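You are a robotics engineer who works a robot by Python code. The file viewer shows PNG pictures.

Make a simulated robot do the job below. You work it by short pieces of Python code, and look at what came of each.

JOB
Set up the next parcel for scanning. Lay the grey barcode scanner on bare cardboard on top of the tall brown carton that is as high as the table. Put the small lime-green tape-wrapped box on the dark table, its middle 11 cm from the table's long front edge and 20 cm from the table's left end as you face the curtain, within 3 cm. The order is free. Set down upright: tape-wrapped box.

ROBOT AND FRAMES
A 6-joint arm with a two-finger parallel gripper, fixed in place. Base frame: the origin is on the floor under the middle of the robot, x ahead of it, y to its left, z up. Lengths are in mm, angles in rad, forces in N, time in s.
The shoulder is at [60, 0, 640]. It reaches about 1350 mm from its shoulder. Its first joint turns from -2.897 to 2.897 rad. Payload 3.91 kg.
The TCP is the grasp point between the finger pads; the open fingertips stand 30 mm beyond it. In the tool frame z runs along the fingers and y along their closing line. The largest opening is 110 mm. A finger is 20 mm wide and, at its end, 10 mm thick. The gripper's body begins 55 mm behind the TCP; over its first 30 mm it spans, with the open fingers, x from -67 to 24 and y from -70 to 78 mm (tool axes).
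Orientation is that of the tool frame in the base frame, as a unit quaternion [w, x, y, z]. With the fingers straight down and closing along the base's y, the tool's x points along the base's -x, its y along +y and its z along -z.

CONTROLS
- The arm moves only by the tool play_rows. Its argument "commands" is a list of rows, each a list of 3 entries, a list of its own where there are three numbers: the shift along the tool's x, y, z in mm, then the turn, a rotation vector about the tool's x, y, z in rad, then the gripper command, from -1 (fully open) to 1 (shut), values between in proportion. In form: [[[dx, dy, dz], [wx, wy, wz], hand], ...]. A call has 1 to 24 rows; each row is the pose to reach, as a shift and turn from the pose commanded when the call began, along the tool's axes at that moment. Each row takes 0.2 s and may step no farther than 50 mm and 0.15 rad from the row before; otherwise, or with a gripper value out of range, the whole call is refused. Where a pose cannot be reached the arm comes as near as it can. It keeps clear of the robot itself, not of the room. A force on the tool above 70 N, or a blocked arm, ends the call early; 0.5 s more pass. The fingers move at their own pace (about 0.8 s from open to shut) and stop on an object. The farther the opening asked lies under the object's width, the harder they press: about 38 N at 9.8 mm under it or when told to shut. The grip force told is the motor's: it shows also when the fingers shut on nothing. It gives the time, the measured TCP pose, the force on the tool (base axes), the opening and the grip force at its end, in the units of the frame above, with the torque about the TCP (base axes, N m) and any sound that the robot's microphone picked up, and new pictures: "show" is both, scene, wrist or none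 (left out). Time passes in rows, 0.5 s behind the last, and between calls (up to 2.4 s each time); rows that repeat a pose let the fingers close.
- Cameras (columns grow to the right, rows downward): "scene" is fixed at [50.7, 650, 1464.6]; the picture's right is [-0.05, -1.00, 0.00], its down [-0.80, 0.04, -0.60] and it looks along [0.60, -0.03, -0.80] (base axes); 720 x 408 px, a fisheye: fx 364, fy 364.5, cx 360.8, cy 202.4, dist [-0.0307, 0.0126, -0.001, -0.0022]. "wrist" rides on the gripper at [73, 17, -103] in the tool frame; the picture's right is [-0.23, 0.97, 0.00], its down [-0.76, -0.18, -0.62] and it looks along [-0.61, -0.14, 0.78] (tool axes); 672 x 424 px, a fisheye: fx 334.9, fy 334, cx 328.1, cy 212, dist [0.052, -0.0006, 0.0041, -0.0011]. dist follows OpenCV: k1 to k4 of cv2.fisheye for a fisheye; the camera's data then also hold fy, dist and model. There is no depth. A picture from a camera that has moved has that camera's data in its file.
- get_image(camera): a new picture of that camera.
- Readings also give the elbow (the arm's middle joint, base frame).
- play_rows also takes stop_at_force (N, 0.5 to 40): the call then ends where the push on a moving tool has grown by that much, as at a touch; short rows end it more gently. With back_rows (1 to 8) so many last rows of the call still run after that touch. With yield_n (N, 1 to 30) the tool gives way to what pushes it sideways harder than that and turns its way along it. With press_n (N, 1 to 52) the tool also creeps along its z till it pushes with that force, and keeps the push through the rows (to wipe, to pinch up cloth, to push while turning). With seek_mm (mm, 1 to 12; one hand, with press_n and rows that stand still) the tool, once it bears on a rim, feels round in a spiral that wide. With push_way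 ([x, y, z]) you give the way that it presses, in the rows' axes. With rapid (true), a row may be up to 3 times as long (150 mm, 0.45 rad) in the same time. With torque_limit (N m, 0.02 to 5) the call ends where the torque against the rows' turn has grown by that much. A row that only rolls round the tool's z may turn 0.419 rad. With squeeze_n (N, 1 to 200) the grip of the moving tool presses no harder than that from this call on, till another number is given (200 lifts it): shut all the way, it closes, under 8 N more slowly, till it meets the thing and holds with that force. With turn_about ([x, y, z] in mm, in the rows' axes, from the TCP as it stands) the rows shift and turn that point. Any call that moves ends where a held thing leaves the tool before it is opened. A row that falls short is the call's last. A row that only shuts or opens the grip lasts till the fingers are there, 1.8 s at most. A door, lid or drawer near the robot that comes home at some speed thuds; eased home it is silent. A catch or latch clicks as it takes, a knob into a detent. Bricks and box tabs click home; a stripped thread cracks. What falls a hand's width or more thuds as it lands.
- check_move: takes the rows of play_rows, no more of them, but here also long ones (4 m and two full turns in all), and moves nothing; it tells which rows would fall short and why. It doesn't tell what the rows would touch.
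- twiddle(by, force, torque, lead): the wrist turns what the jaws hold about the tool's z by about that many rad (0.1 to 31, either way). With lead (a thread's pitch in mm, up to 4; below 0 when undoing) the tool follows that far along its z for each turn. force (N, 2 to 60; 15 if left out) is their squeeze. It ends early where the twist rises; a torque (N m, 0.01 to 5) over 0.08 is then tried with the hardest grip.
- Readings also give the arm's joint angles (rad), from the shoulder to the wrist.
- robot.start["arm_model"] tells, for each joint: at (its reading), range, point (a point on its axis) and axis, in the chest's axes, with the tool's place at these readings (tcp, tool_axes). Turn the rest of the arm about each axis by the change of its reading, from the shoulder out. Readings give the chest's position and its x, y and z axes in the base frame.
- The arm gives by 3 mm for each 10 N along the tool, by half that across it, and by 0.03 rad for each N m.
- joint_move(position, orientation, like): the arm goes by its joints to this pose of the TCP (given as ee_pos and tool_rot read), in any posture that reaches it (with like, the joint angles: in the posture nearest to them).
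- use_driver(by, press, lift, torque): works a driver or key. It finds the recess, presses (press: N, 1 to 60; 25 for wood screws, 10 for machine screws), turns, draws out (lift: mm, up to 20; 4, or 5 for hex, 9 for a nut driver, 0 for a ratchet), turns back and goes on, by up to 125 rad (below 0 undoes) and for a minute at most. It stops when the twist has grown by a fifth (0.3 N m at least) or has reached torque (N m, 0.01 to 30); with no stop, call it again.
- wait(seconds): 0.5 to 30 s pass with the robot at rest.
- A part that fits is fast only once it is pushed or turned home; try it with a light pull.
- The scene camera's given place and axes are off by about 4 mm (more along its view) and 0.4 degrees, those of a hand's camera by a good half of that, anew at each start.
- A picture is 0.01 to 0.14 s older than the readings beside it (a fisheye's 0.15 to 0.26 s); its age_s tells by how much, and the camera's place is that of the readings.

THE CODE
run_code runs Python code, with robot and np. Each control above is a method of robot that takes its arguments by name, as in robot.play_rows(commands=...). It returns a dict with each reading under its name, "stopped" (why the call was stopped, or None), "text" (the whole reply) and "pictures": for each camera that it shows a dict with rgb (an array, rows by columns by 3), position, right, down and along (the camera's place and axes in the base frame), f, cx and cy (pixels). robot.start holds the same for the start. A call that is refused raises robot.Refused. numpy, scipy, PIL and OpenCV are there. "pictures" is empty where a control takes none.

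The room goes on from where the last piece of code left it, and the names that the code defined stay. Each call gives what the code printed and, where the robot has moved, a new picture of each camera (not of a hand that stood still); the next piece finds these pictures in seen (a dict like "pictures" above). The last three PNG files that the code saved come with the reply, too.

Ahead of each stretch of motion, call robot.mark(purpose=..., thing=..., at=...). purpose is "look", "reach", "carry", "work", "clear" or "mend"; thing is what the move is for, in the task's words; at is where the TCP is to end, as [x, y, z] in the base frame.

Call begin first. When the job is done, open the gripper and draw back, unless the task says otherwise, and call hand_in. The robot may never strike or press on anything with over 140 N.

Request:
begin()

```text
The code runs in /workdir/runs/start0.
time_s: 0.0
ee_pos: [647.4, -467.2, 998.0]
tool_rot: [-0.002, 0.0, 1.0, 0.001]
contact_force: [-0.6, 0.6, 0.7]
ft_torque: [-0.03, -0.03, 0.01]
grip_width: 109.9
gripper_force: 0.1
joint angles: [0.674, 0.26, 0.0, 1.386, 0.0, 1.492, -0.674]
elbow: [215.0, -123.3, 1199.1]
chest position: [62.0, -2.1, 639.4]
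chest axes: [[1.0, -0.0002, -0.0036], [0.0002, 1.0, 0.0021], [0.0036, -0.0021, 1.0]]
at 0 s; pictures: scene, wrist
```

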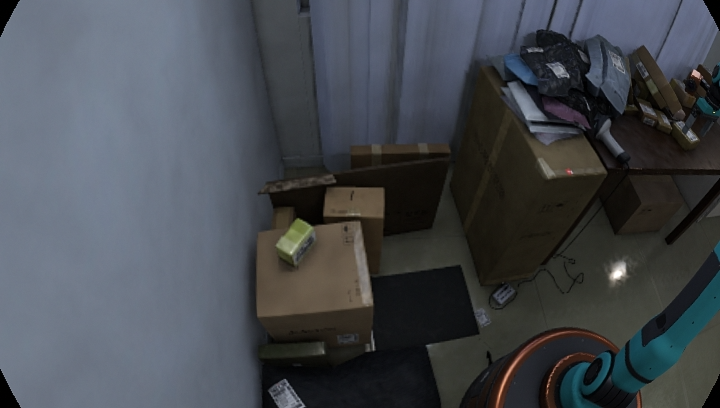

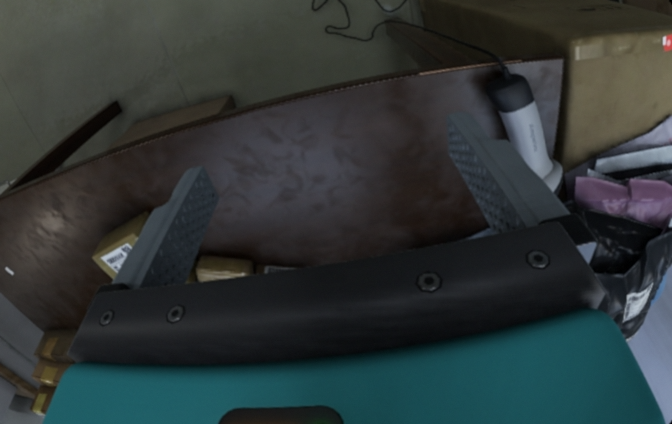

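```python
import cv2, json
from PIL import Image
s=robot.start
print(s.keys())
for k,v in s.items():
    if k not in('pictures',): print(k,v)
for c,p in s['pictures'].items():
    print(c,{k:v for k,v in p.items() if k!='rgb'})
def crop(p,x0,y0,x1,y1,sc,name,gain=1.0,grid=None):
    im=p['rgb'][y0:y1,x0:x1].astype(np.float32)/255
    im=(np.clip(im**(1/gain),0,1)*255).astype(np.uint8)
    im=cv2.resize(im,None,fx=sc,fy=sc,interpolation=cv2.INTER_CUBIC)
    if grid:
        for x in range((x0//grid+1)*grid,x1,grid):
            X=int((x-x0+.5)*sc); cv2.line(im,(X,0),(X,8),(255,255,0),1); cv2.putText(im,str(x),(X-12,22),0,0.4,(255,255,0),1)
        for y in range((y0//grid+1)*grid,y1,grid):
            Y=int((y-y0+.5)*sc); cv2.line(im,(0,Y),(8,Y),(255,255,0),1); cv2.putText(im,str(y),(10,Y+4),0,0.4,(255,255,0),1)
    Image.fromarray(im).save(name)
S0=s['pictures']['scene'];W0=s['pictures']['wrist']
crop(S0,460,10,720,260,4,'a.png',1.5,20)
crop(S0,240,160,400,370,5,'b.png',1.3,20)
crop(W0,0,0,672,424,2,'c.png',1.5,40)
```

```text
dict_keys(['stopped', 'text', 'time_s', 'ee_pos', 'tool_rot', 'contact_force', 'ft_torque', 'grip_width', 'gripper_force', 'joint angles', 'elbow', 'chest position', 'chest axes', 'pictures', 'arm_model'])
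stopped None
text time_s: 0.0
ee_pos: [647.4, -467.2, 998.0]
tool_rot: [-0.002, 0.0, 1.0, 0.001]
contact_force: [-0.6, 0.6, 0.7]
ft_torque: [-0.03, -0.03, 0.01]
grip_width: 109.9
gripper_force: 0.1
joint angles: [0.674, 0.26, 0.0, 1.386, 0.0, 1.492, -0.674]
elbow: [215.0, -123.3, 1199.1]
chest position: [62.0, -2.1, 639.4]
chest axes: [[1.0, -0.0002, -0.0036], [0.0002, 1.0, 0.0021], [0.0036, -0.0021, 1.0]]
time_s 0.0
ee_pos [647.4, -467.2, 998.0]
tool_rot [-0.002, 0.0, 1.0, 0.001]
contact_force [-0.6, 0.6, 0.7]
ft_torque [-0.03, -0.03, 0.01]
grip_width 109.9
gripper_force 0.1
joint angles [0.674, 0.26, 0.0, 1.386, 0.0, 1.492, -0.674]
elbow [215.0, -123.3, 1199.1]
chest position [62.0, -2.1, 639.4]
chest axes [[1.0, -0.0002, -0.0036], [0.0002, 1.0, 0.0021], [0.0036, -0.0021, 1.0]]
arm_model {'at': [0.67317, 0.25953, 0.0, 1.38649, 0.0007, 1.49278, -0.673], 'range': [[-2.86234, 2.86234], [-1.46608, 2.05949], [0.0, 0.0], [0.03491, 2.56563], [-2.86234, 2.86234], [-2.00713, 2.00713], [-3.00197, 3.00197]], 'point': [[-1.7, 1.0, -149.3], [-2.3, 1.3, 0.7], [32.8, -26.8, 172.8], [149.6, -120.2, 562.6], [288.7, -231.1, 596.3], [578.9, -462.5, 569.8], [579.4, -462.7, 499.8]], 'axis': [[0.0036, -0.0021, -1.0], [0.6234, 0.7819, 0.0006], [0.0, 0.0, 0.0], [0.6234, 0.7819, 0.0006], [0.7799, -0.6218, -0.0711], [0.6235, 0.7819, 0.0012], [0.0061, -0.0033, -1.0]], 'slides': [False, False, False, False, False, False, False], 'tcp': [580.2, -463.2, 364.8], 'tool_axes': [[-1.0, 0.0002, -0.0061], [0.0002, 1.0, -0.0033], [0.0061, -0.0033, -1.0]]}
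scene {'position': array([  50.7,  650. , 1464.6]), 'right': array([-0.0508, -0.9987,  0.    ]), 'down': array([-0.7953,  0.0405, -0.6048]), 'along': array([ 0.604 , -0.0307, -0.7964]), 'f': 364.0, 'cx': 360.8, 'cy': 202.4, 'fy': 364.5, 'dist': array([-0.0307,  0.0126, -0.001 , -0.0022]), 'model': 'fisheye', 'age_s': 0.192}
wrist {'position': array([ 573.6, -449.8, 1100.4]), 'right': array([0.2274, 0.9737, 0.0018]), 'down': array([ 0.7619, -0.1791,  0.6225]), 'along': array([ 0.6065, -0.1402, -0.7826]), 'f': 334.9, 'cx': 328.1, 'cy': 212.0, 'fy': 334.0, 'dist': array([ 0.052 , -0.0006,  0.0041, -0.0011]), 'model': 'fisheye', 'age_s': 0.183}
at 0 s; pictures: a.png, b.png, c.png
```

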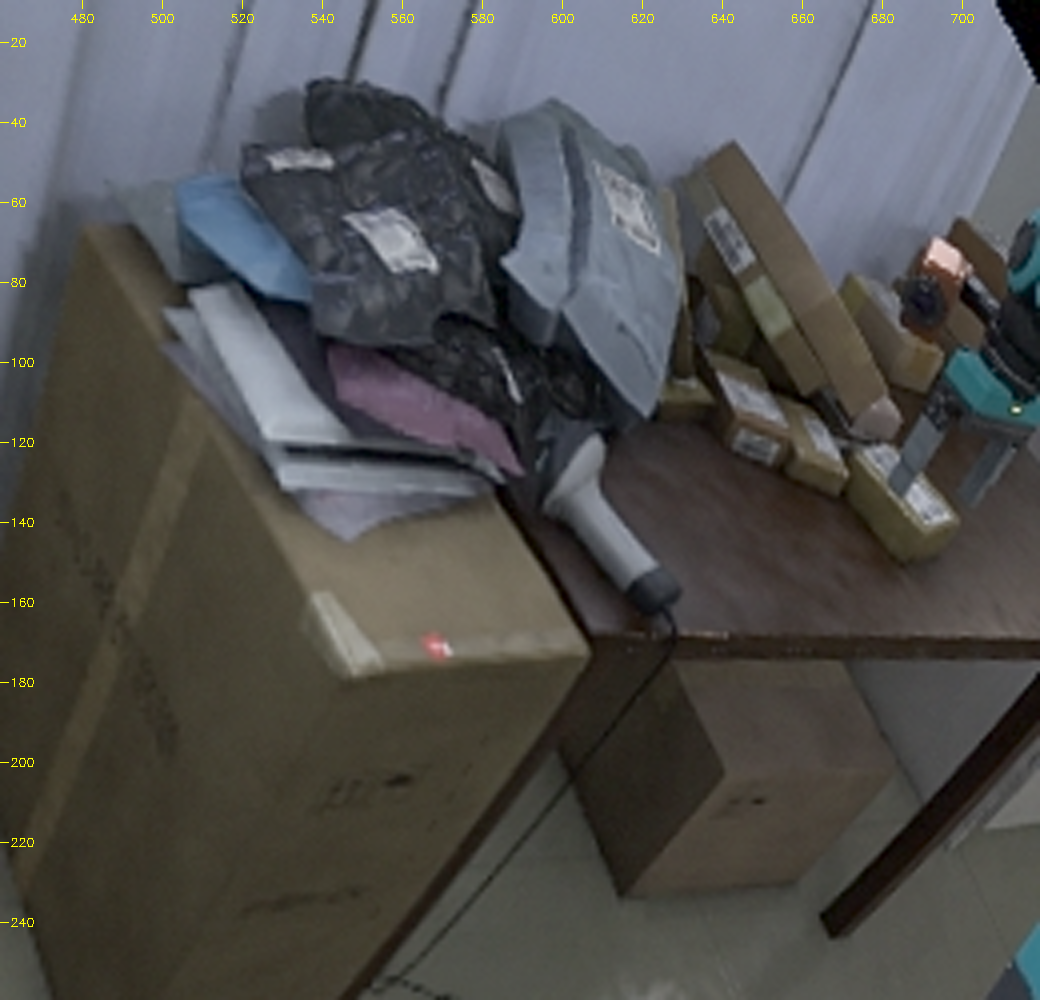

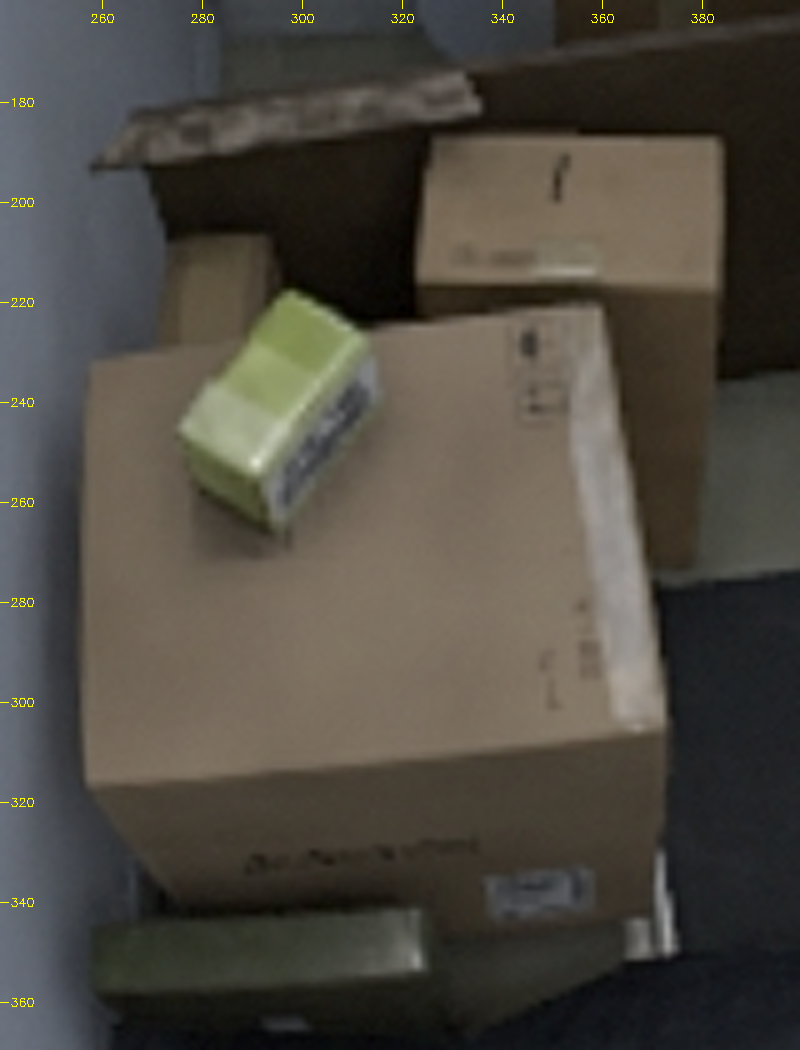

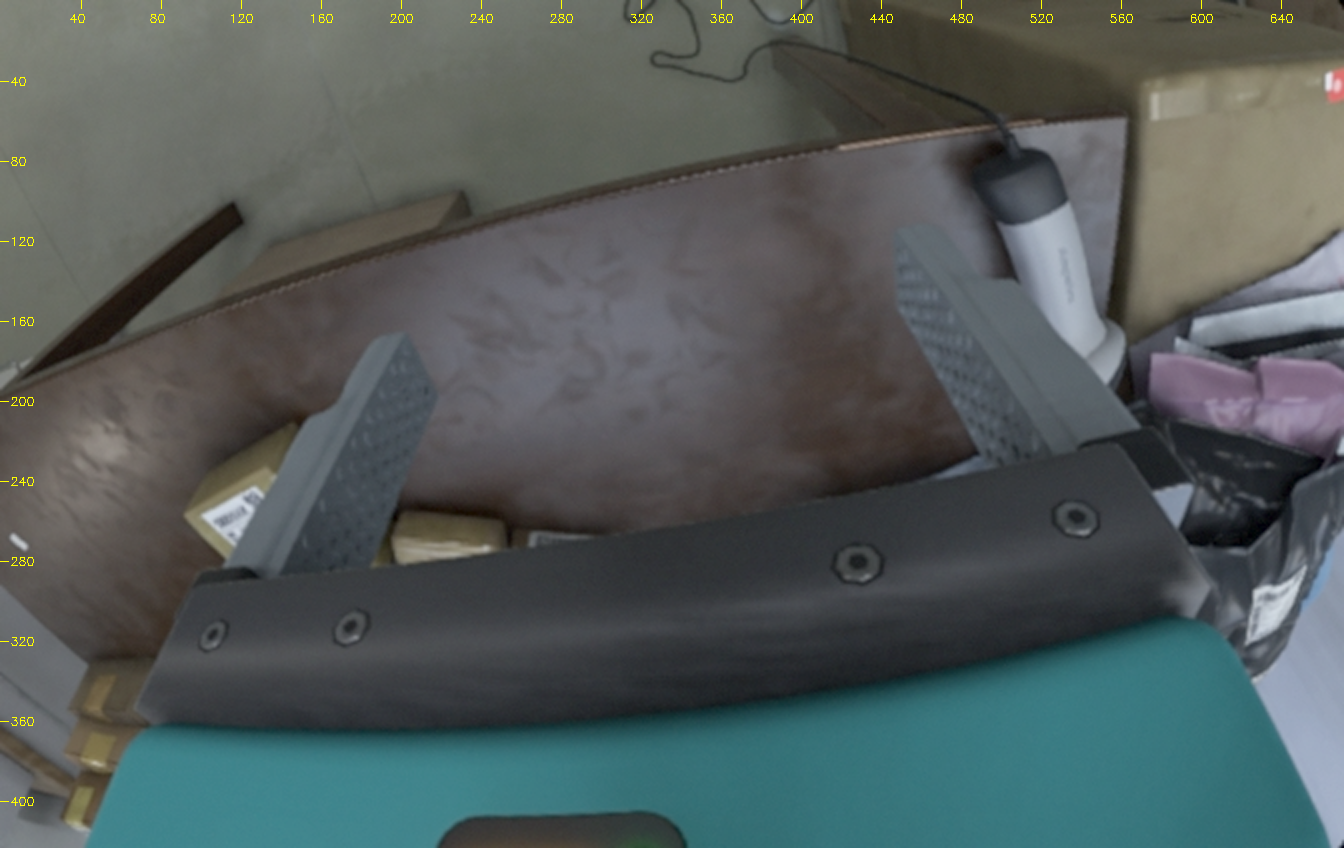

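```python
from scipy.spatial.transform import Rotation as Rot
def Kof(p): return np.array([[p['f'],0,p['cx']],[0,p['fy'],p['cy']],[0,0,1.]])
def Rof(p):
    R=np.stack([p['right'],p['down'],p['along']],1); u,_,vt=np.linalg.svd(R); return u@vt
def ray(p,u,v):
    n=cv2.fisheye.undistortPoints(np.array([[[u,v]]],float),Kof(p),np.array(p['dist'],float))[0,0]
    d=Rof(p)@np.array([n[0],n[1],1.]); return d/np.linalg.norm(d)
def proj(p,P):
    P=np.atleast_2d(np.array(P,float)); c=(P-p['position'])@Rof(p)
    r=np.hypot(c[:,0],c[:,1]); th=np.arctan2(r,c[:,2]); k=p['dist']
    td=th*(1+k[0]*th**2+k[1]*th**4+k[2]*th**6+k[3]*th**8); sc=td/np.maximum(r,1e-9)
    return np.stack([p['f']*c[:,0]*sc+p['cx'],p['fy']*c[:,1]*sc+p['cy']],1)
def onz(p,u,v,z):
    d=ray(p,u,v); return p['position']+d*(z-p['position'][2])/d[2]
def tri(*obs):
    A=np.zeros((3,3));b=np.zeros(3)
    for p,u,v in obs:
        d=ray(p,u,v);M=np.eye(3)-np.outer(d,d);A+=M;b+=M@p['position']
    X=np.linalg.solve(A,b)
    return X.round(1),[ (proj(p,X)[0]-[u,v]).round(1) for p,u,v in obs]
def avg(cam,n=8):
    ps=[robot.get_image(camera=cam)['pictures'][cam] for i in range(n)]
    p=dict(ps[-1]); p['rgb']=np.mean([q['rgb'].astype(np.float32) for q in ps],0); return p
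S0=avg('scene');W0=avg('wrist')
print(S0['position'],W0['position'])
crop(S0,520,95,660,195,8,'a.png',1.5,10)
crop(W0,440,0,672,230,5,'b.png',1.5,20)
crop(S0,265,210,330,280,14,'c.png',1.2,5)
print(tri((S0,607,168),(W0,562,58)))
print(tri((S0,568,171),(W0,668,42)))
print(tri((S0,607,173),(W0,570,42)))
print(tri((S0,625,162),(W0,506,76)))
print(tri((S0,668,244),(W0,118,104)))
```

```text
[  50.7  650.  1464.6] [ 573.6 -449.8 1100.4]
(array([ 691.7, -193.5,  745.1]), [array([0.4, 1.2]), array([1.5, 3.3])])
(array([675. , -11.9, 749.1]), [array([0.4, 1.5]), array([1.4, 3.3])])
(array([ 672.3, -182.4,  743.7]), [array([0.4, 1. ]), array([1.2, 2.7])])
(array([ 701.4, -278.6,  763.8]), [array([0.6, 1.5]), array([2.1, 4.5])])
(array([  737.1, -1293.6,     6.3]), [array([-0.1, -0.1]), array([-0.2, -0.1])])
at 0 s; pictures: a.png, b.png, c.png
```

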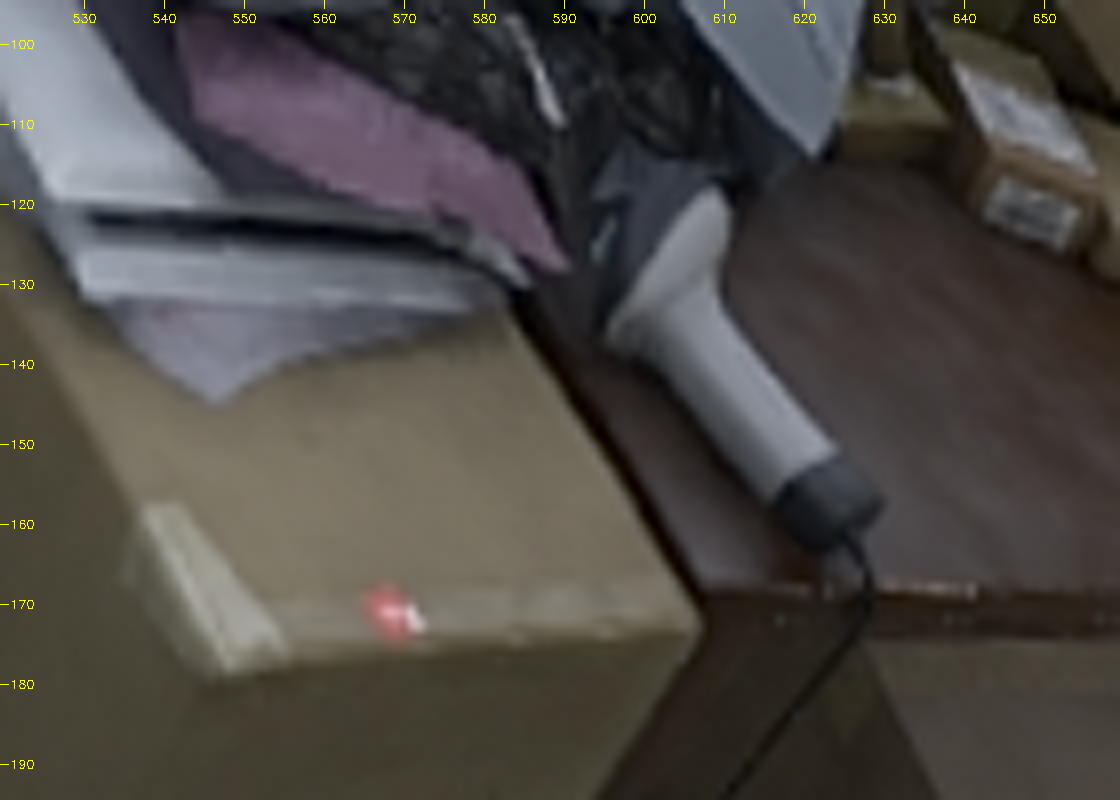

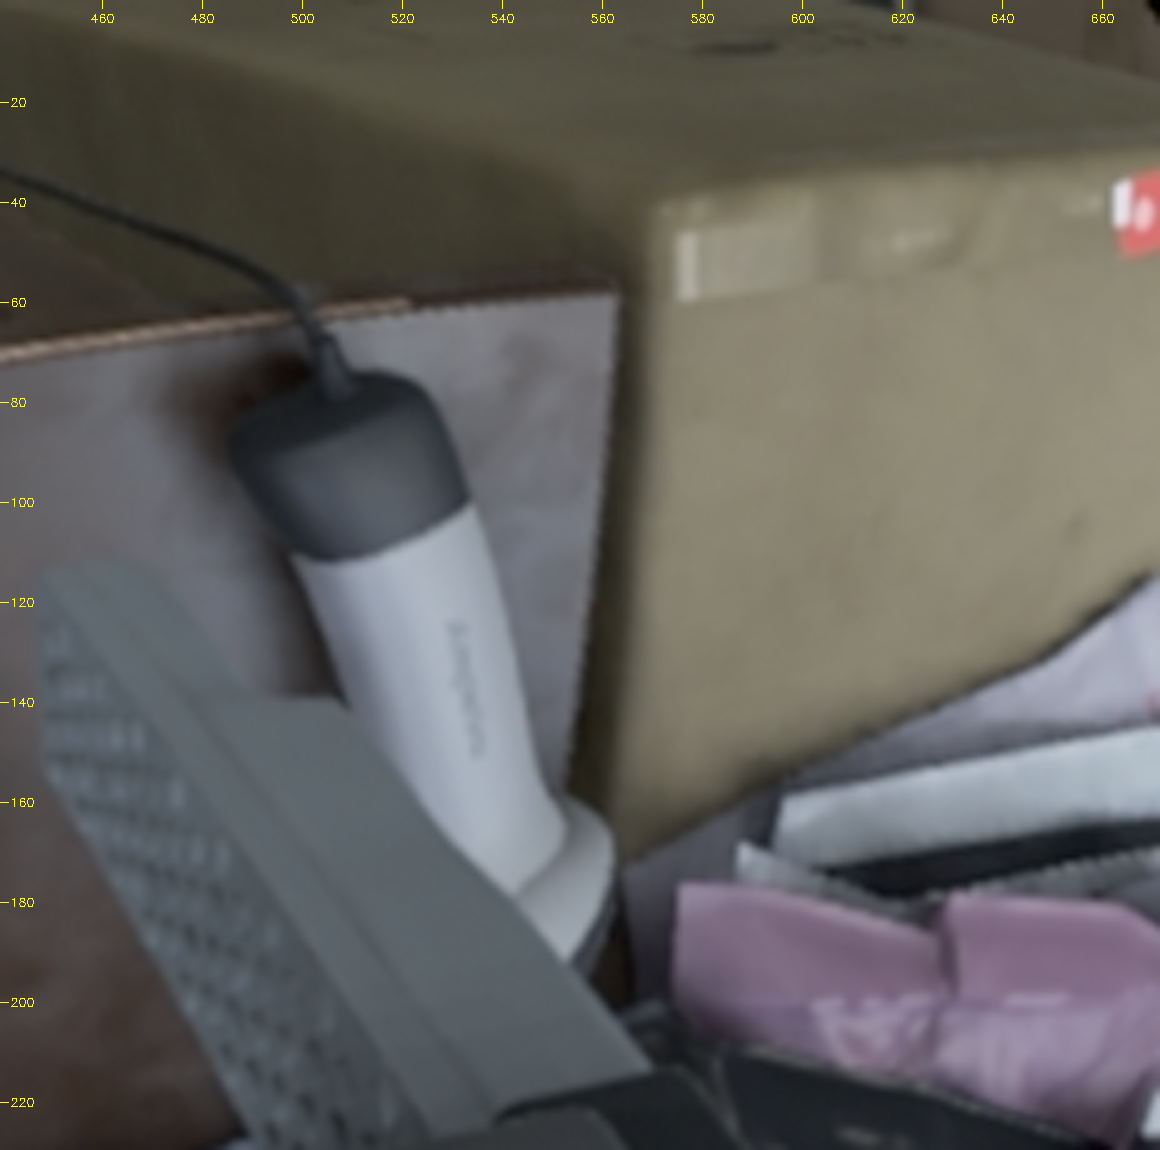

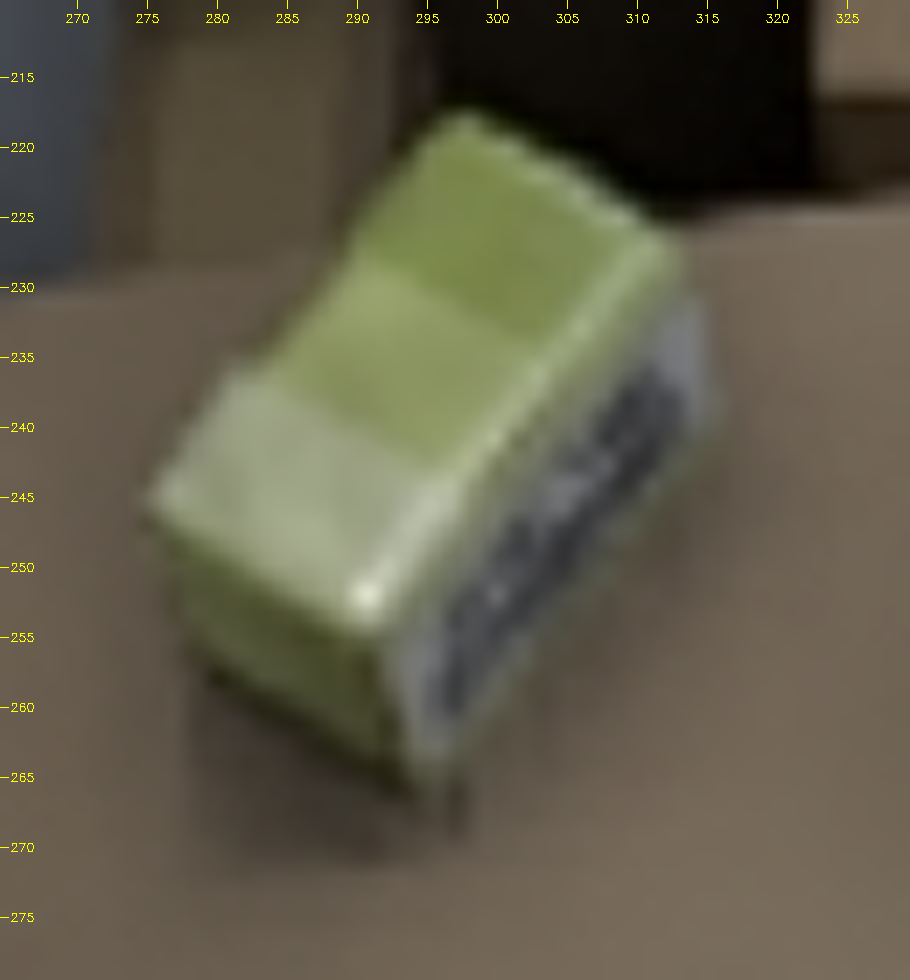

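```python
def plan(p,z,x0,x1,y0,y1,sc,name=None,gain=1.5,step=50):
    # up = +x, left = +y
    xs=np.arange(x1,x0,-1/sc); ys=np.arange(y1,y0,-1/sc)
    Y,X=np.meshgrid(ys,xs); P=np.stack([X.ravel(),Y.ravel(),np.full(X.size,z)],1)
    uv=proj(p,P).reshape(*X.shape,2).astype(np.float32)
    im=cv2.remap(p['rgb'].astype(np.float32),uv[...,0],uv[...,1],cv2.INTER_CUBIC)
    im=(np.clip(im/255,0,1)**(1/gain)*255).astype(np.uint8).copy()
    ov=im.copy()
    for x in range(int(np.ceil(x0/step))*step,int(x1),step):
        r=int((x1-x)*sc); cv2.line(ov,(0,r),(im.shape[1],r),(255,255,0),1); cv2.putText(im,str(x),(2,r-3),0,0.45,(255,255,0),1); cv2.putText(ov,str(x),(2,r-3),0,0.45,(255,255,0),1)
    for y in range(int(np.ceil(y0/step))*step,int(y1),step):
        c=int((y1-y)*sc); cv2.line(ov,(c,0),(c,im.shape[0]),(255,255,0),1); cv2.putText(im,str(y),(c+2,14),0,0.45,(255,255,0),1); cv2.putText(ov,str(y),(c+2,14),0,0.45,(255,255,0),1)
    im=cv2.addWeighted(im,.75,ov,.25,0)
    if name: Image.fromarray(im).save(name)
    return im
plan(S0,747,600,1150,-650,150,1.5,'a.png')
plan(W0,747,600,1150,-650,150,1.5,'b.png')
crop(S0,440,150,720,330,4,'c.png',1.8,20)
```

```text
at 0 s; pictures: a.png, b.png, c.png
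```

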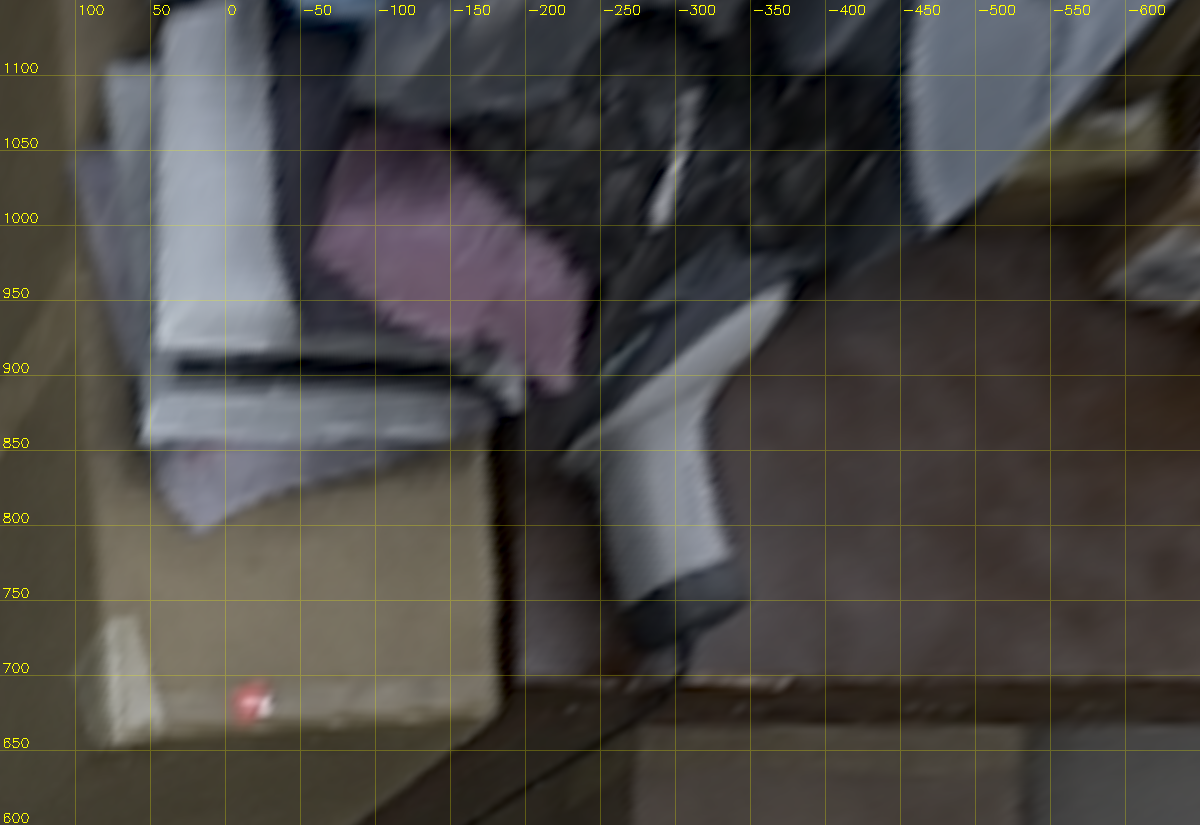

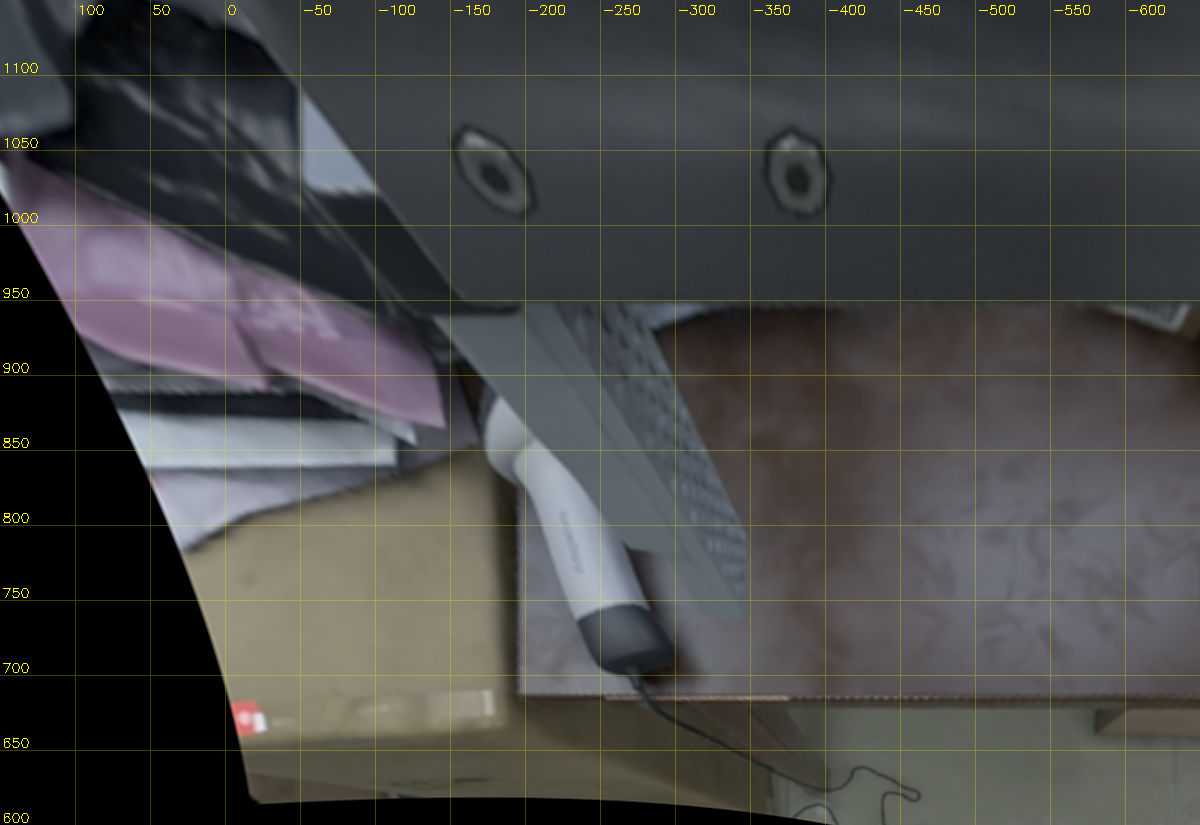

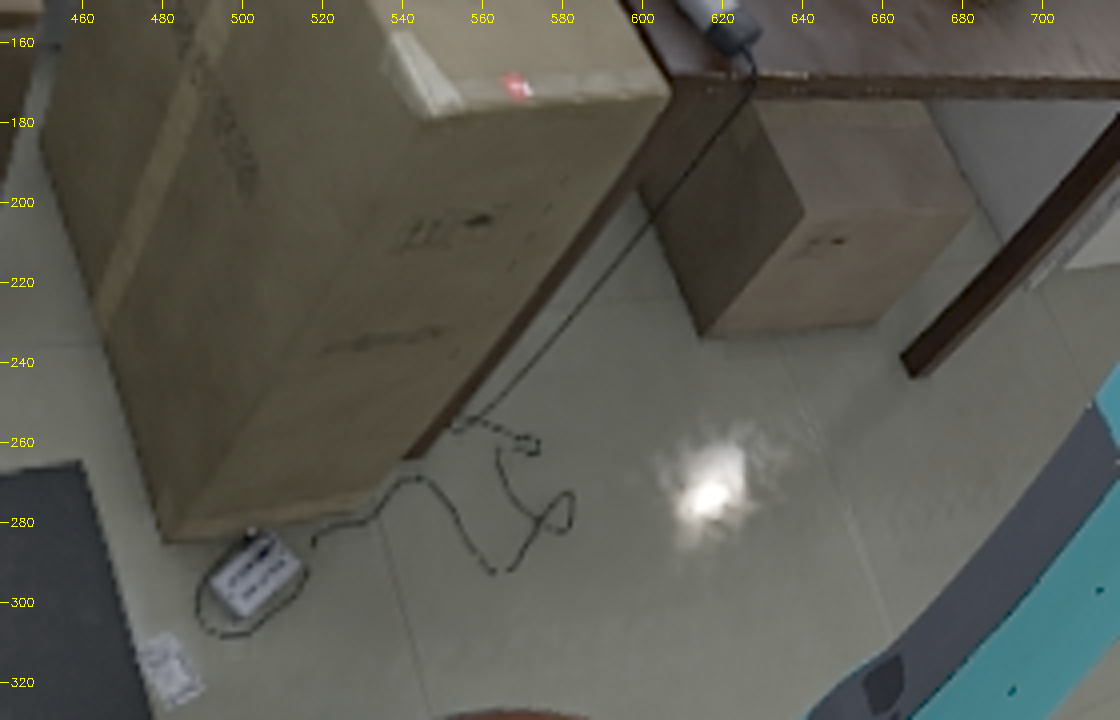

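```python
def q2R(q): return Rot.from_quat([q[1],q[2],q[3],q[0]])
def R2q(R): x,y,z,w=R.as_quat(); return [w,x,y,z]
DOWN=Rot.from_matrix(np.diag([-1.,1,-1]))
def yawR(deg): return Rot.from_euler('z',deg,degrees=True)*DOWN
def hand(w): return float(np.clip(1-2*w/110,-1,1))
class St: pass
C=St(); C.p=np.array(s['ee_pos'],float); C.R=q2R(s['tool_rot']); C.h=-1.
def rows_of(poses):
    return [[[float(a) for a in C.R.inv().apply(p-C.p)],[float(a) for a in (C.R.inv()*R).as_rotvec()],float(h)] for p,R,h in poses]
def play(poses,**kw):
    r=robot.play_rows(commands=rows_of(poses),**kw)
    if r['stopped']:
        C.p=np.array(r['ee_pos'],float); C.R=q2R(r['tool_rot']); C.h=poses[-1][2]
    else: C.p,C.R,C.h=np.array(poses[-1][0],float),poses[-1][1],poses[-1][2]
    print(r['text']); return r
def ease(n,a=0.3):
    t=np.linspace(0,1,2001); v=np.minimum(1,np.minimum(t/a,(1-t)/a)); v=np.sin(v*np.pi/2)+0.05
    c=np.cumsum(v); c=(c-c[0])/(c[-1]-c[0]); return np.interp(np.arange(1,n+1)/n,t,c)
def line(p,R,h,n,a=0.3):
    p=np.array(p,float); rv=(C.R.inv()*R).as_rotvec()
    return [(C.p+(p-C.p)*u,C.R*Rot.from_rotvec(rv*u),C.h+(h-C.h)*u) for u in ease(n,a)]
def steps(poses):
    P=[C.p]+[p for p,_,_ in poses]; Rs=[C.R]+[R for _,R,_ in poses]
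    return max(np.linalg.norm(P[i+1]-P[i]) for i in range(len(poses))), max((Rs[i].inv()*Rs[i+1]).magnitude() for i in range(len(poses)))
# handle axis from silhouettes' mid points
print(tri((S0,623,155),(W0,516,104)))
for z in (765,775,785):
    print(z,onz(S0,622.5,156,z).round(),onz(S0,605,135,z).round(),onz(W0,514,98,z).round(),onz(W0,537,160,z).round())
tgt=[775,-258,905]
ps=line(tgt,yawR(12),-1,9); print(steps(ps))
print(robot.check_move(commands=rows_of(ps))['text'])
robot.mark(purpose='reach',thing='grey barcode scanner',at=tgt)
r=play(ps)
```

```text
(array([ 726.4, -274. ,  776.7]), [array([0.1, 0.4]), array([0.6, 1.3])])
765 [ 735. -285.  765.] [ 838. -260.  765.] [ 722. -271.  765.] [ 812. -232.  765.]
775 [ 725. -271.  775.] [ 826. -247.  775.] [ 718. -277.  775.] [ 805. -238.  775.]
785 [ 716. -258.  785.] [ 815. -234.  785.] [ 714. -282.  785.] [ 798. -245.  785.]
(np.float64(36.75378688678819), 0.02937619216302108)
every row is in reach
time_s: 3.0
ee_pos: [772.8, -260.2, 908.0]
tool_rot: [0.003, -0.106, 0.994, -0.001]
contact_force: [-0.1, -0.2, 0.6]
ft_torque: [-0.04, 0.01, 0.01]
grip_width: 109.9
gripper_force: 0.1
joint angles: [0.349, 0.283, 0.0, 1.517, 0.0, 1.332, -0.56]
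elbow: [255.5, -70.6, 1196.9]
joints allow a turn about the tool's z of: [3.491, -2.443]
chest position: [62.8, -1.2, 639.0]
chest axes: [[1.0, 0.0001, -0.0041], [-0.0001, 1.0, 0.0012], [0.0041, -0.0012, 1.0]]
at 3 s; pictures: scene, wrist
```

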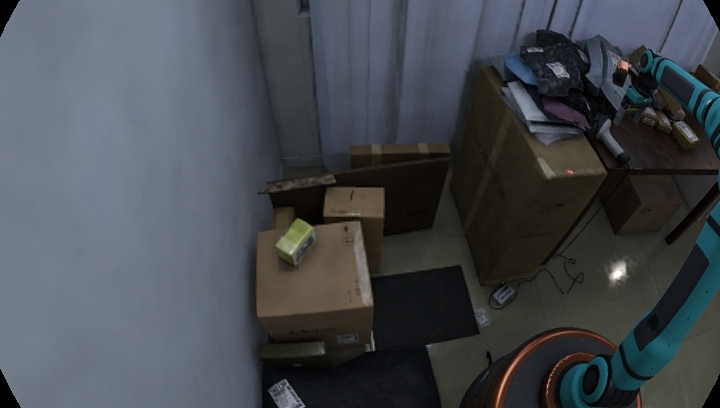

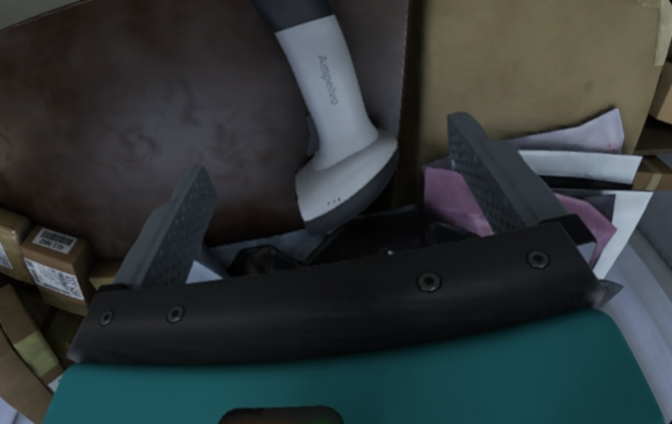

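```python
W1=avg('wrist'); S1=avg('scene')
print(W1['position'])
crop(W1,220,0,460,280,4,'a.png',1.6,20)
plan(W1,747,640,1000,-450,120,2,'b.png',1.6)
plan(W1,778,640,1000,-450,120,2,'c.png',1.6)
```

```text
[ 697.7 -257.2 1009.6]
at 3 s; pictures: a.png, b.png, c.png
```

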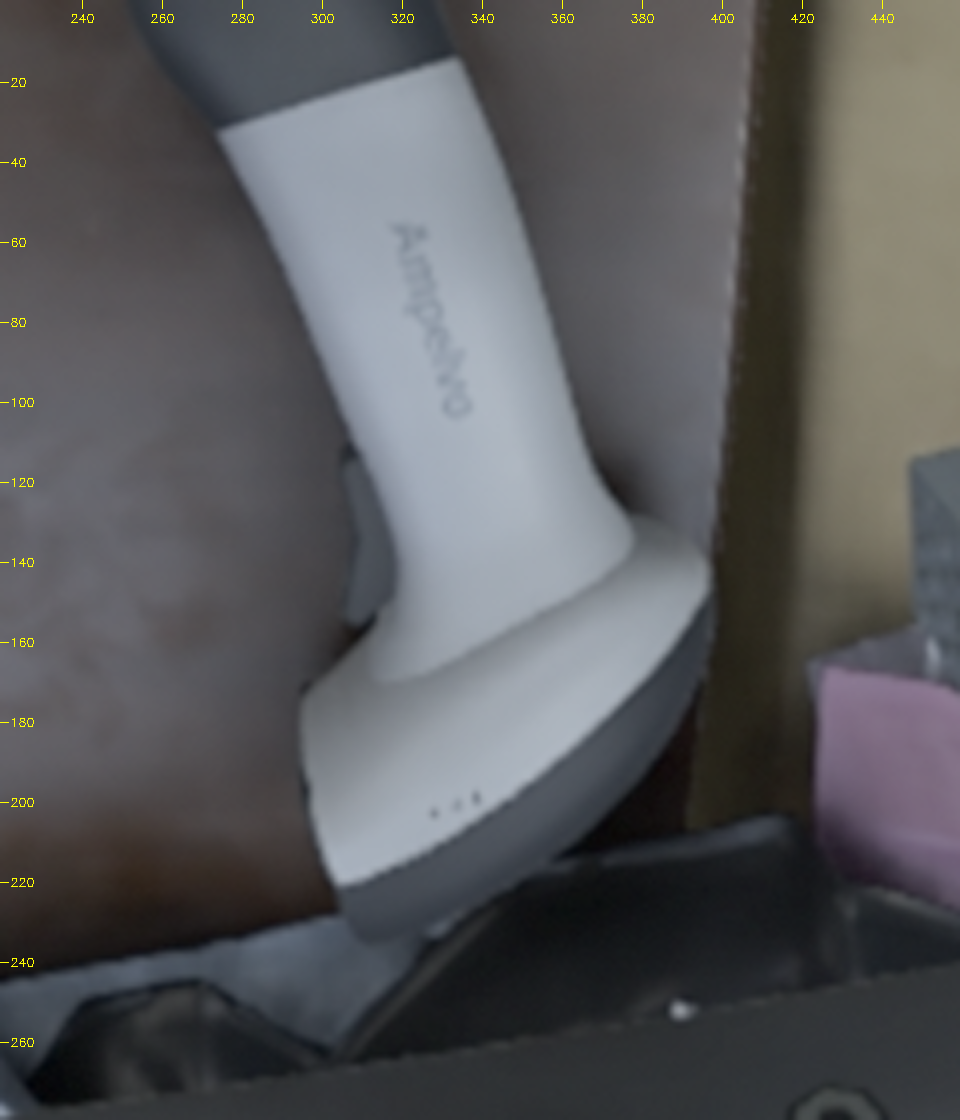

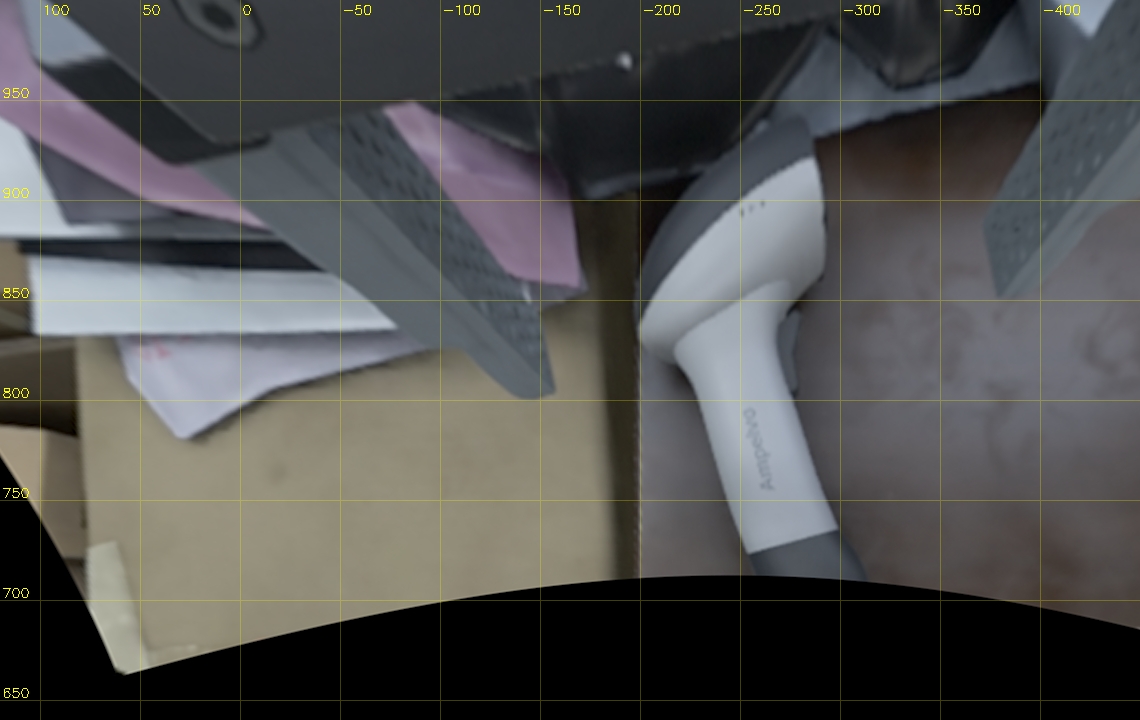

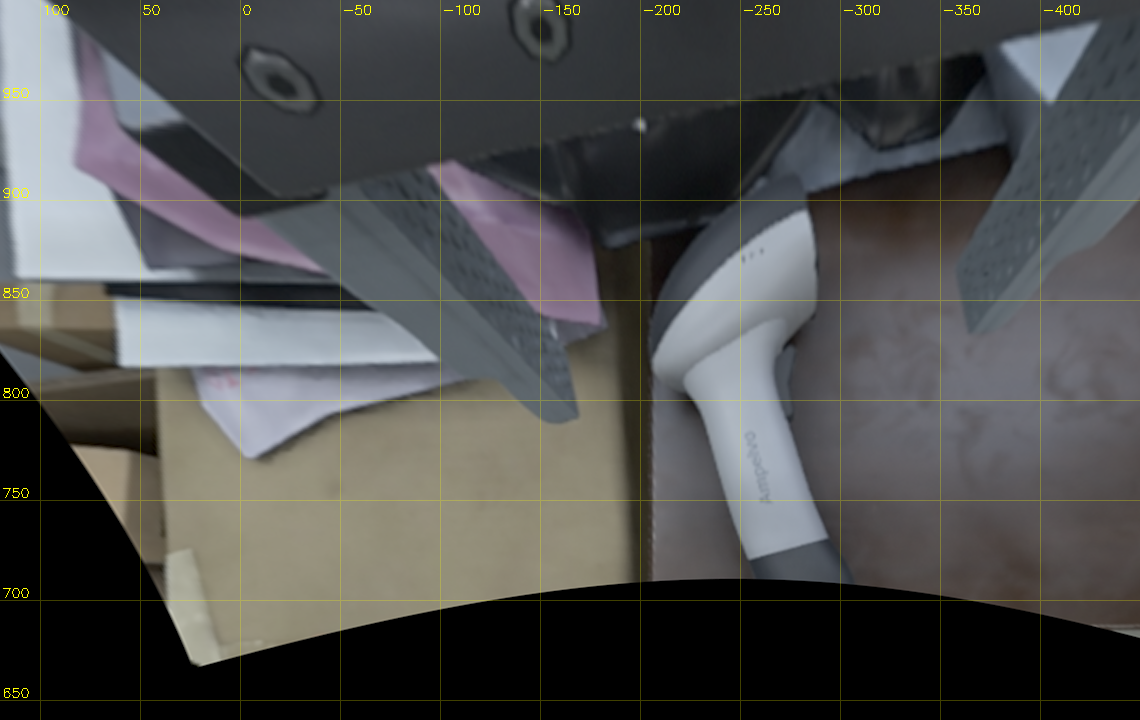

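```python
print('A',tri((W0,531,125.5),(W1,322,58)))
print('o',tri((W0,535,149.5),(W1,334,101)))
print('mailer tip',tri((S0,546.5,144.5),(W1,617,108)))
print('pink',tri((W0,575.5,176.5),(W1,425.5,167),(S0,590.5,128)))
print('dots',onz(W1,333,201,805))
print('nose',tri((S0,609,118),(W1,304,221)))
print('rear',tri((S0,595.5,136),(W1,396,143),(W0,562,168)))
zs=774
out_px=[(253,0),(274,32),(292,70),(306,112),(306,155),(295,175),(297,200),(305,228),(312,235),(325,231),(355,215),(380,193),(396,168),(397,142),(390,132),(376,128),(366,108),(352,60),(335,14),(329,0)]
out=np.array([onz(W1,u,v,zs if v<125 else 783) for u,v in out_px])
tail=np.array([onz(W0,u,v,768) for u,v in [(524,77),(514,73),(503,66),(492,80),(485,88)]])
O=np.vstack([out,tail])[:,:2]
print(O.round())
print('trigger',onz(W1,306,112,774),onz(W1,306,155,774))
for a,b in [((274,32),(335,14)),((292,70),(352,60)),((306,108),(364,100))]:
    A=onz(W1,*a,zs);B=onz(W1,*b,zs);print((A+B)/2,np.linalg.norm(A-B))
```

```text
A (array([ 746.9, -262. ,  790.8]), [array([-0.2,  0.5]), array([ 0.4, -0.8])])
o (array([ 776.4, -254.9,  793.7]), [array([ 0., -0.]), array([-0.,  0.])])
mailer tip (array([782.8,  24.9, 754.8]), [array([0.4, 1.3]), array([1.2, 4.2])])
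pink (array([ 837.2, -179.2,  785.7]), [array([-0.3,  2.3]), array([3.2, 3.6]), array([0.5, 1.7])])
dots [ 852.29047423 -256.46465898  805.        ]
nose (array([ 872. , -278.4,  811.8]), [array([0.3, 1.2]), array([1.4, 5.5])])
rear (array([ 821.7, -200.7,  773. ]), [array([ 0.5, -0.3]), array([5.8, 2.8]), array([-3.1, -1.8])])
[[ 709. -307.]
 [ 731. -294.]
 [ 759. -284.]
 [ 792. -276.]
 [ 824. -277.]
 [ 842. -287.]
 [ 867. -287.]
 [ 899. -282.]
 [ 908. -276.]
 [ 903. -264.]
 [ 885. -237.]
 [ 861. -217.]
 [ 837. -206.]
 [ 813. -207.]
 [ 805. -213.]
 [ 802. -224.]
 [ 789. -231.]
 [ 753. -242.]
 [ 721. -253.]
 [ 711. -257.]
 [ 698. -261.]
 [ 692. -274.]
 [ 683. -287.]
 [ 697. -300.]
 [ 705. -308.]]
trigger [ 791.89921948 -275.60052847  774.        ] [ 828.92159382 -277.54191217  774.        ]
[ 726.12865865 -273.87981303  774.        ] 42.47395307218191
[ 756.05622846 -262.89889217  774.        ] 42.46472152786983
[ 785.80861041 -254.07496839  774.        ] 43.11462006837122
at 3 s; pictures: none, as the robot has not moved
```

```python
from scipy.optimize import minimize
G=np.array([769.3,-258.6]); 
bare=np.array([(655,74),(667,-184),(848,-178),(822,-95),(804,-20),(779,24),(806,54),(828,60),(828,80)],np.float32)
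def clear(T,th):
    c,s_=np.cos(np.radians(th)),np.sin(np.radians(th)); Q=(O-G)@np.array([[c,s_],[-s_,c]])+T
    return min(cv2.pointPolygonTest(bare,(float(a),float(b)),True) for a,b in Q),Q
for th in list(range(-150,-55,10))+list(range(40,111,10)):
    best=max(((clear(np.array([x,y]),th)[0],x,y) for x in range(690,800,2) for y in range(-120,30,2)))
    print(th,np.round(best,1))
```

```text
-150 [-16.9 772.   20. ]
-140 [-13. 766.  10.]
-130 [ -5.3 764.  -84. ]
-120 [  4.1 756.  -66. ]
-110 [ 13.2 746.  -36. ]
-100 [ 17.7 730.  -32. ]
-90 [ 16. 724. -28.]
-80 [ 17.9 736.  -24. ]
-70 [  9.1 736.  -34. ]
-60 [  1.5 736.  -44. ]
40 [ -8. 706.  -6.]
50 [ -2.1 704.  -24. ]
60 [  5.9 704.  -56. ]
70 [ 15.4 708.  -72. ]
80 [ 15.6 718.  -72. ]
90 [ 16.4 730.  -78. ]
100 [ 17.7 742.  -82. ]
110 [ 15.1 750.  -92. ]
at 3 s; pictures: none, as the robot has not moved
```

```python
im=plan(S0,750,620,950,-350,130,2.2,None,1.5)
def topx(Q,x1,y1,sc): return np.stack([(y1-Q[:,1])*sc,(x1-Q[:,0])*sc],1).round().astype(np.int32)
cl,Q=clear(np.array([734,-80]),93); print(cl)
cv2.polylines(im,[topx(Q,950,130,2.2)],True,(0,255,0),1); cv2.polylines(im,[topx(bare,950,130,2.2)],True,(255,0,0),1)
Image.fromarray(im).save('a.png')
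off=np.array(r['ee_pos'])-C.p; print('off',off)
def sync(r): C.p=np.array(r['ee_pos'],float); C.R=q2R(r['tool_rot'])
sync(r)
tgt=[G[0],G[1],787]
ps=line(tgt,yawR(18.4),hand(72),7,0.35); print(steps(ps))
robot.mark(purpose='reach',thing='grey barcode scanner',at=tgt)
r=play(ps)
```

```text
15.697928036513018
off [-2.2 -2.2  3. ]
(np.float64(22.823541146516867), 0.02052095666750581)
time_s: 5.5
ee_pos: [771.2, -256.9, 785.0]
tool_rot: [0.0, -0.16, 0.987, 0.002]
contact_force: [0.2, 0.4, -0.3]
ft_torque: [0.03, -0.01, 0.01]
grip_width: 72.6
gripper_force: 0.1
joint angles: [0.349, 0.332, 0.0, 1.679, 0.003, 1.129, -0.672]
elbow: [281.8, -79.7, 1184.1]
joints allow a turn about the tool's z of: [3.665, -2.269]
chest position: [63.0, -1.3, 639.0]
chest axes: [[1.0, 0.0, -0.0043], [0.0, 1.0, 0.0012], [0.0043, -0.0012, 1.0]]
at 5 s; pictures: scene, wrist, a.png
```

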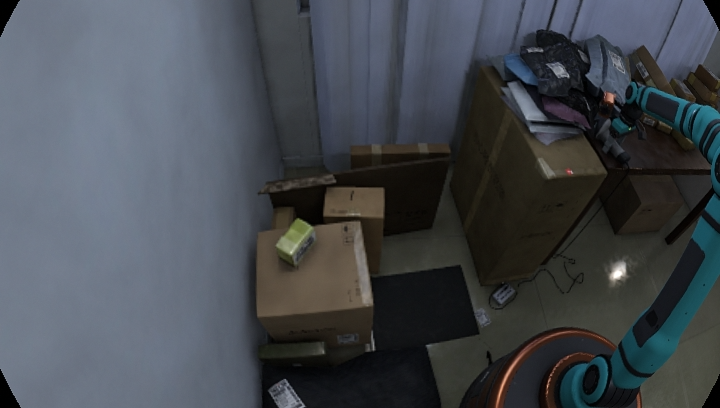

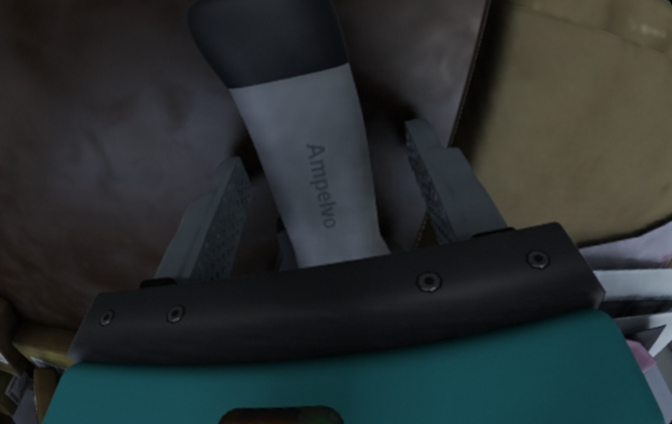

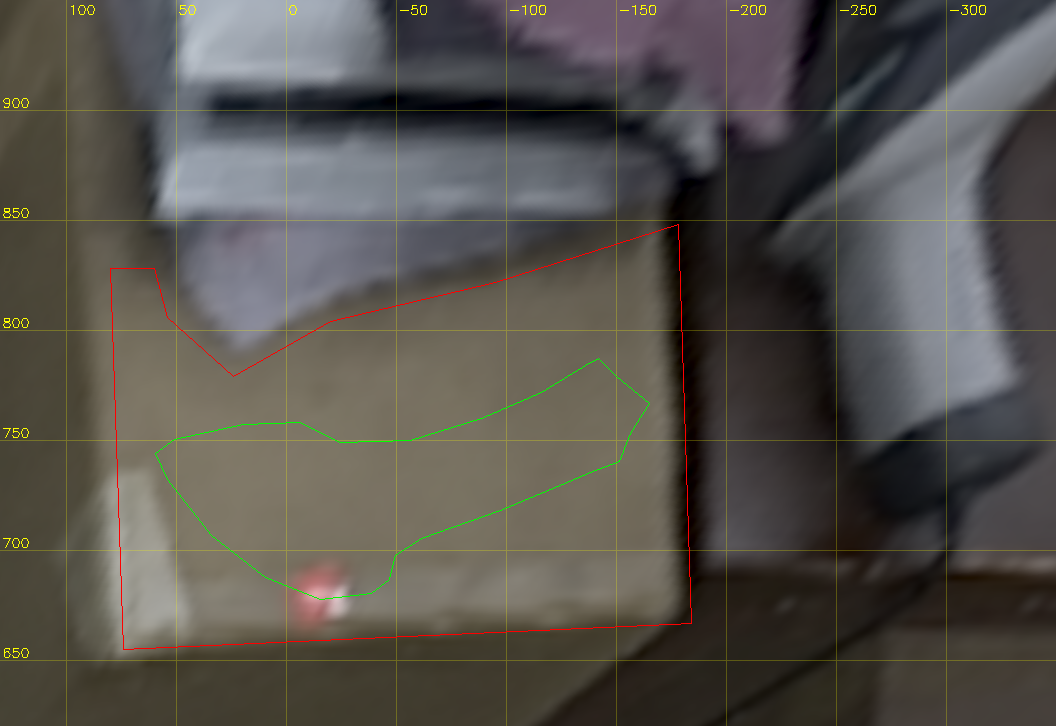

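```python
W2=avg('wrist',6)
def totool(P,r): return q2R(r['tool_rot']).inv().apply(np.array(P)-np.array(r['ee_pos'])).round(1)
crop(W2,180,100,480,290,4,'a.png',1.9,20)
print(tri((W1,322,58),(W2,315,150),(W0,531,125.5)),tri((W1,334,101),(W2,330,223),(W0,535,149.5)))
print('trig',tri((W1,306,113),(W2,278,233)))
for z in (768,774,780):
    print(z,totool(onz(W2,278,232,z),r),totool(onz(W2,276,205,z),r),totool(onz(W2,373,190,z),r))
```

```text
(array([ 746.6, -262.7,  792. ]), [array([-0.8, -0.8]), array([ 2.7, -0.9]), array([-0.2,  0.8])]) (array([ 776.2, -255.3,  793.8]), [array([-0.6, -0.3]), array([1.6, 1. ]), array([-0.2, -0.1])])
trig (array([ 786.3, -275. ,  789.8]), [array([-0.9, -0. ]), array([1.5, 0.1])])
768 [-26.  -31.1  16.9] [-10.1 -26.7  16.9] [-11.9  17.3  17.1]
774 [-21.  -28.7  10.9] [ -5.9 -24.5  10.9] [-7.6 17.3 11.1]
780 [-16.  -26.3   4.9] [ -1.7 -22.3   4.9] [-3.4 17.3  5.1]
at 5 s; pictures: a.png
```

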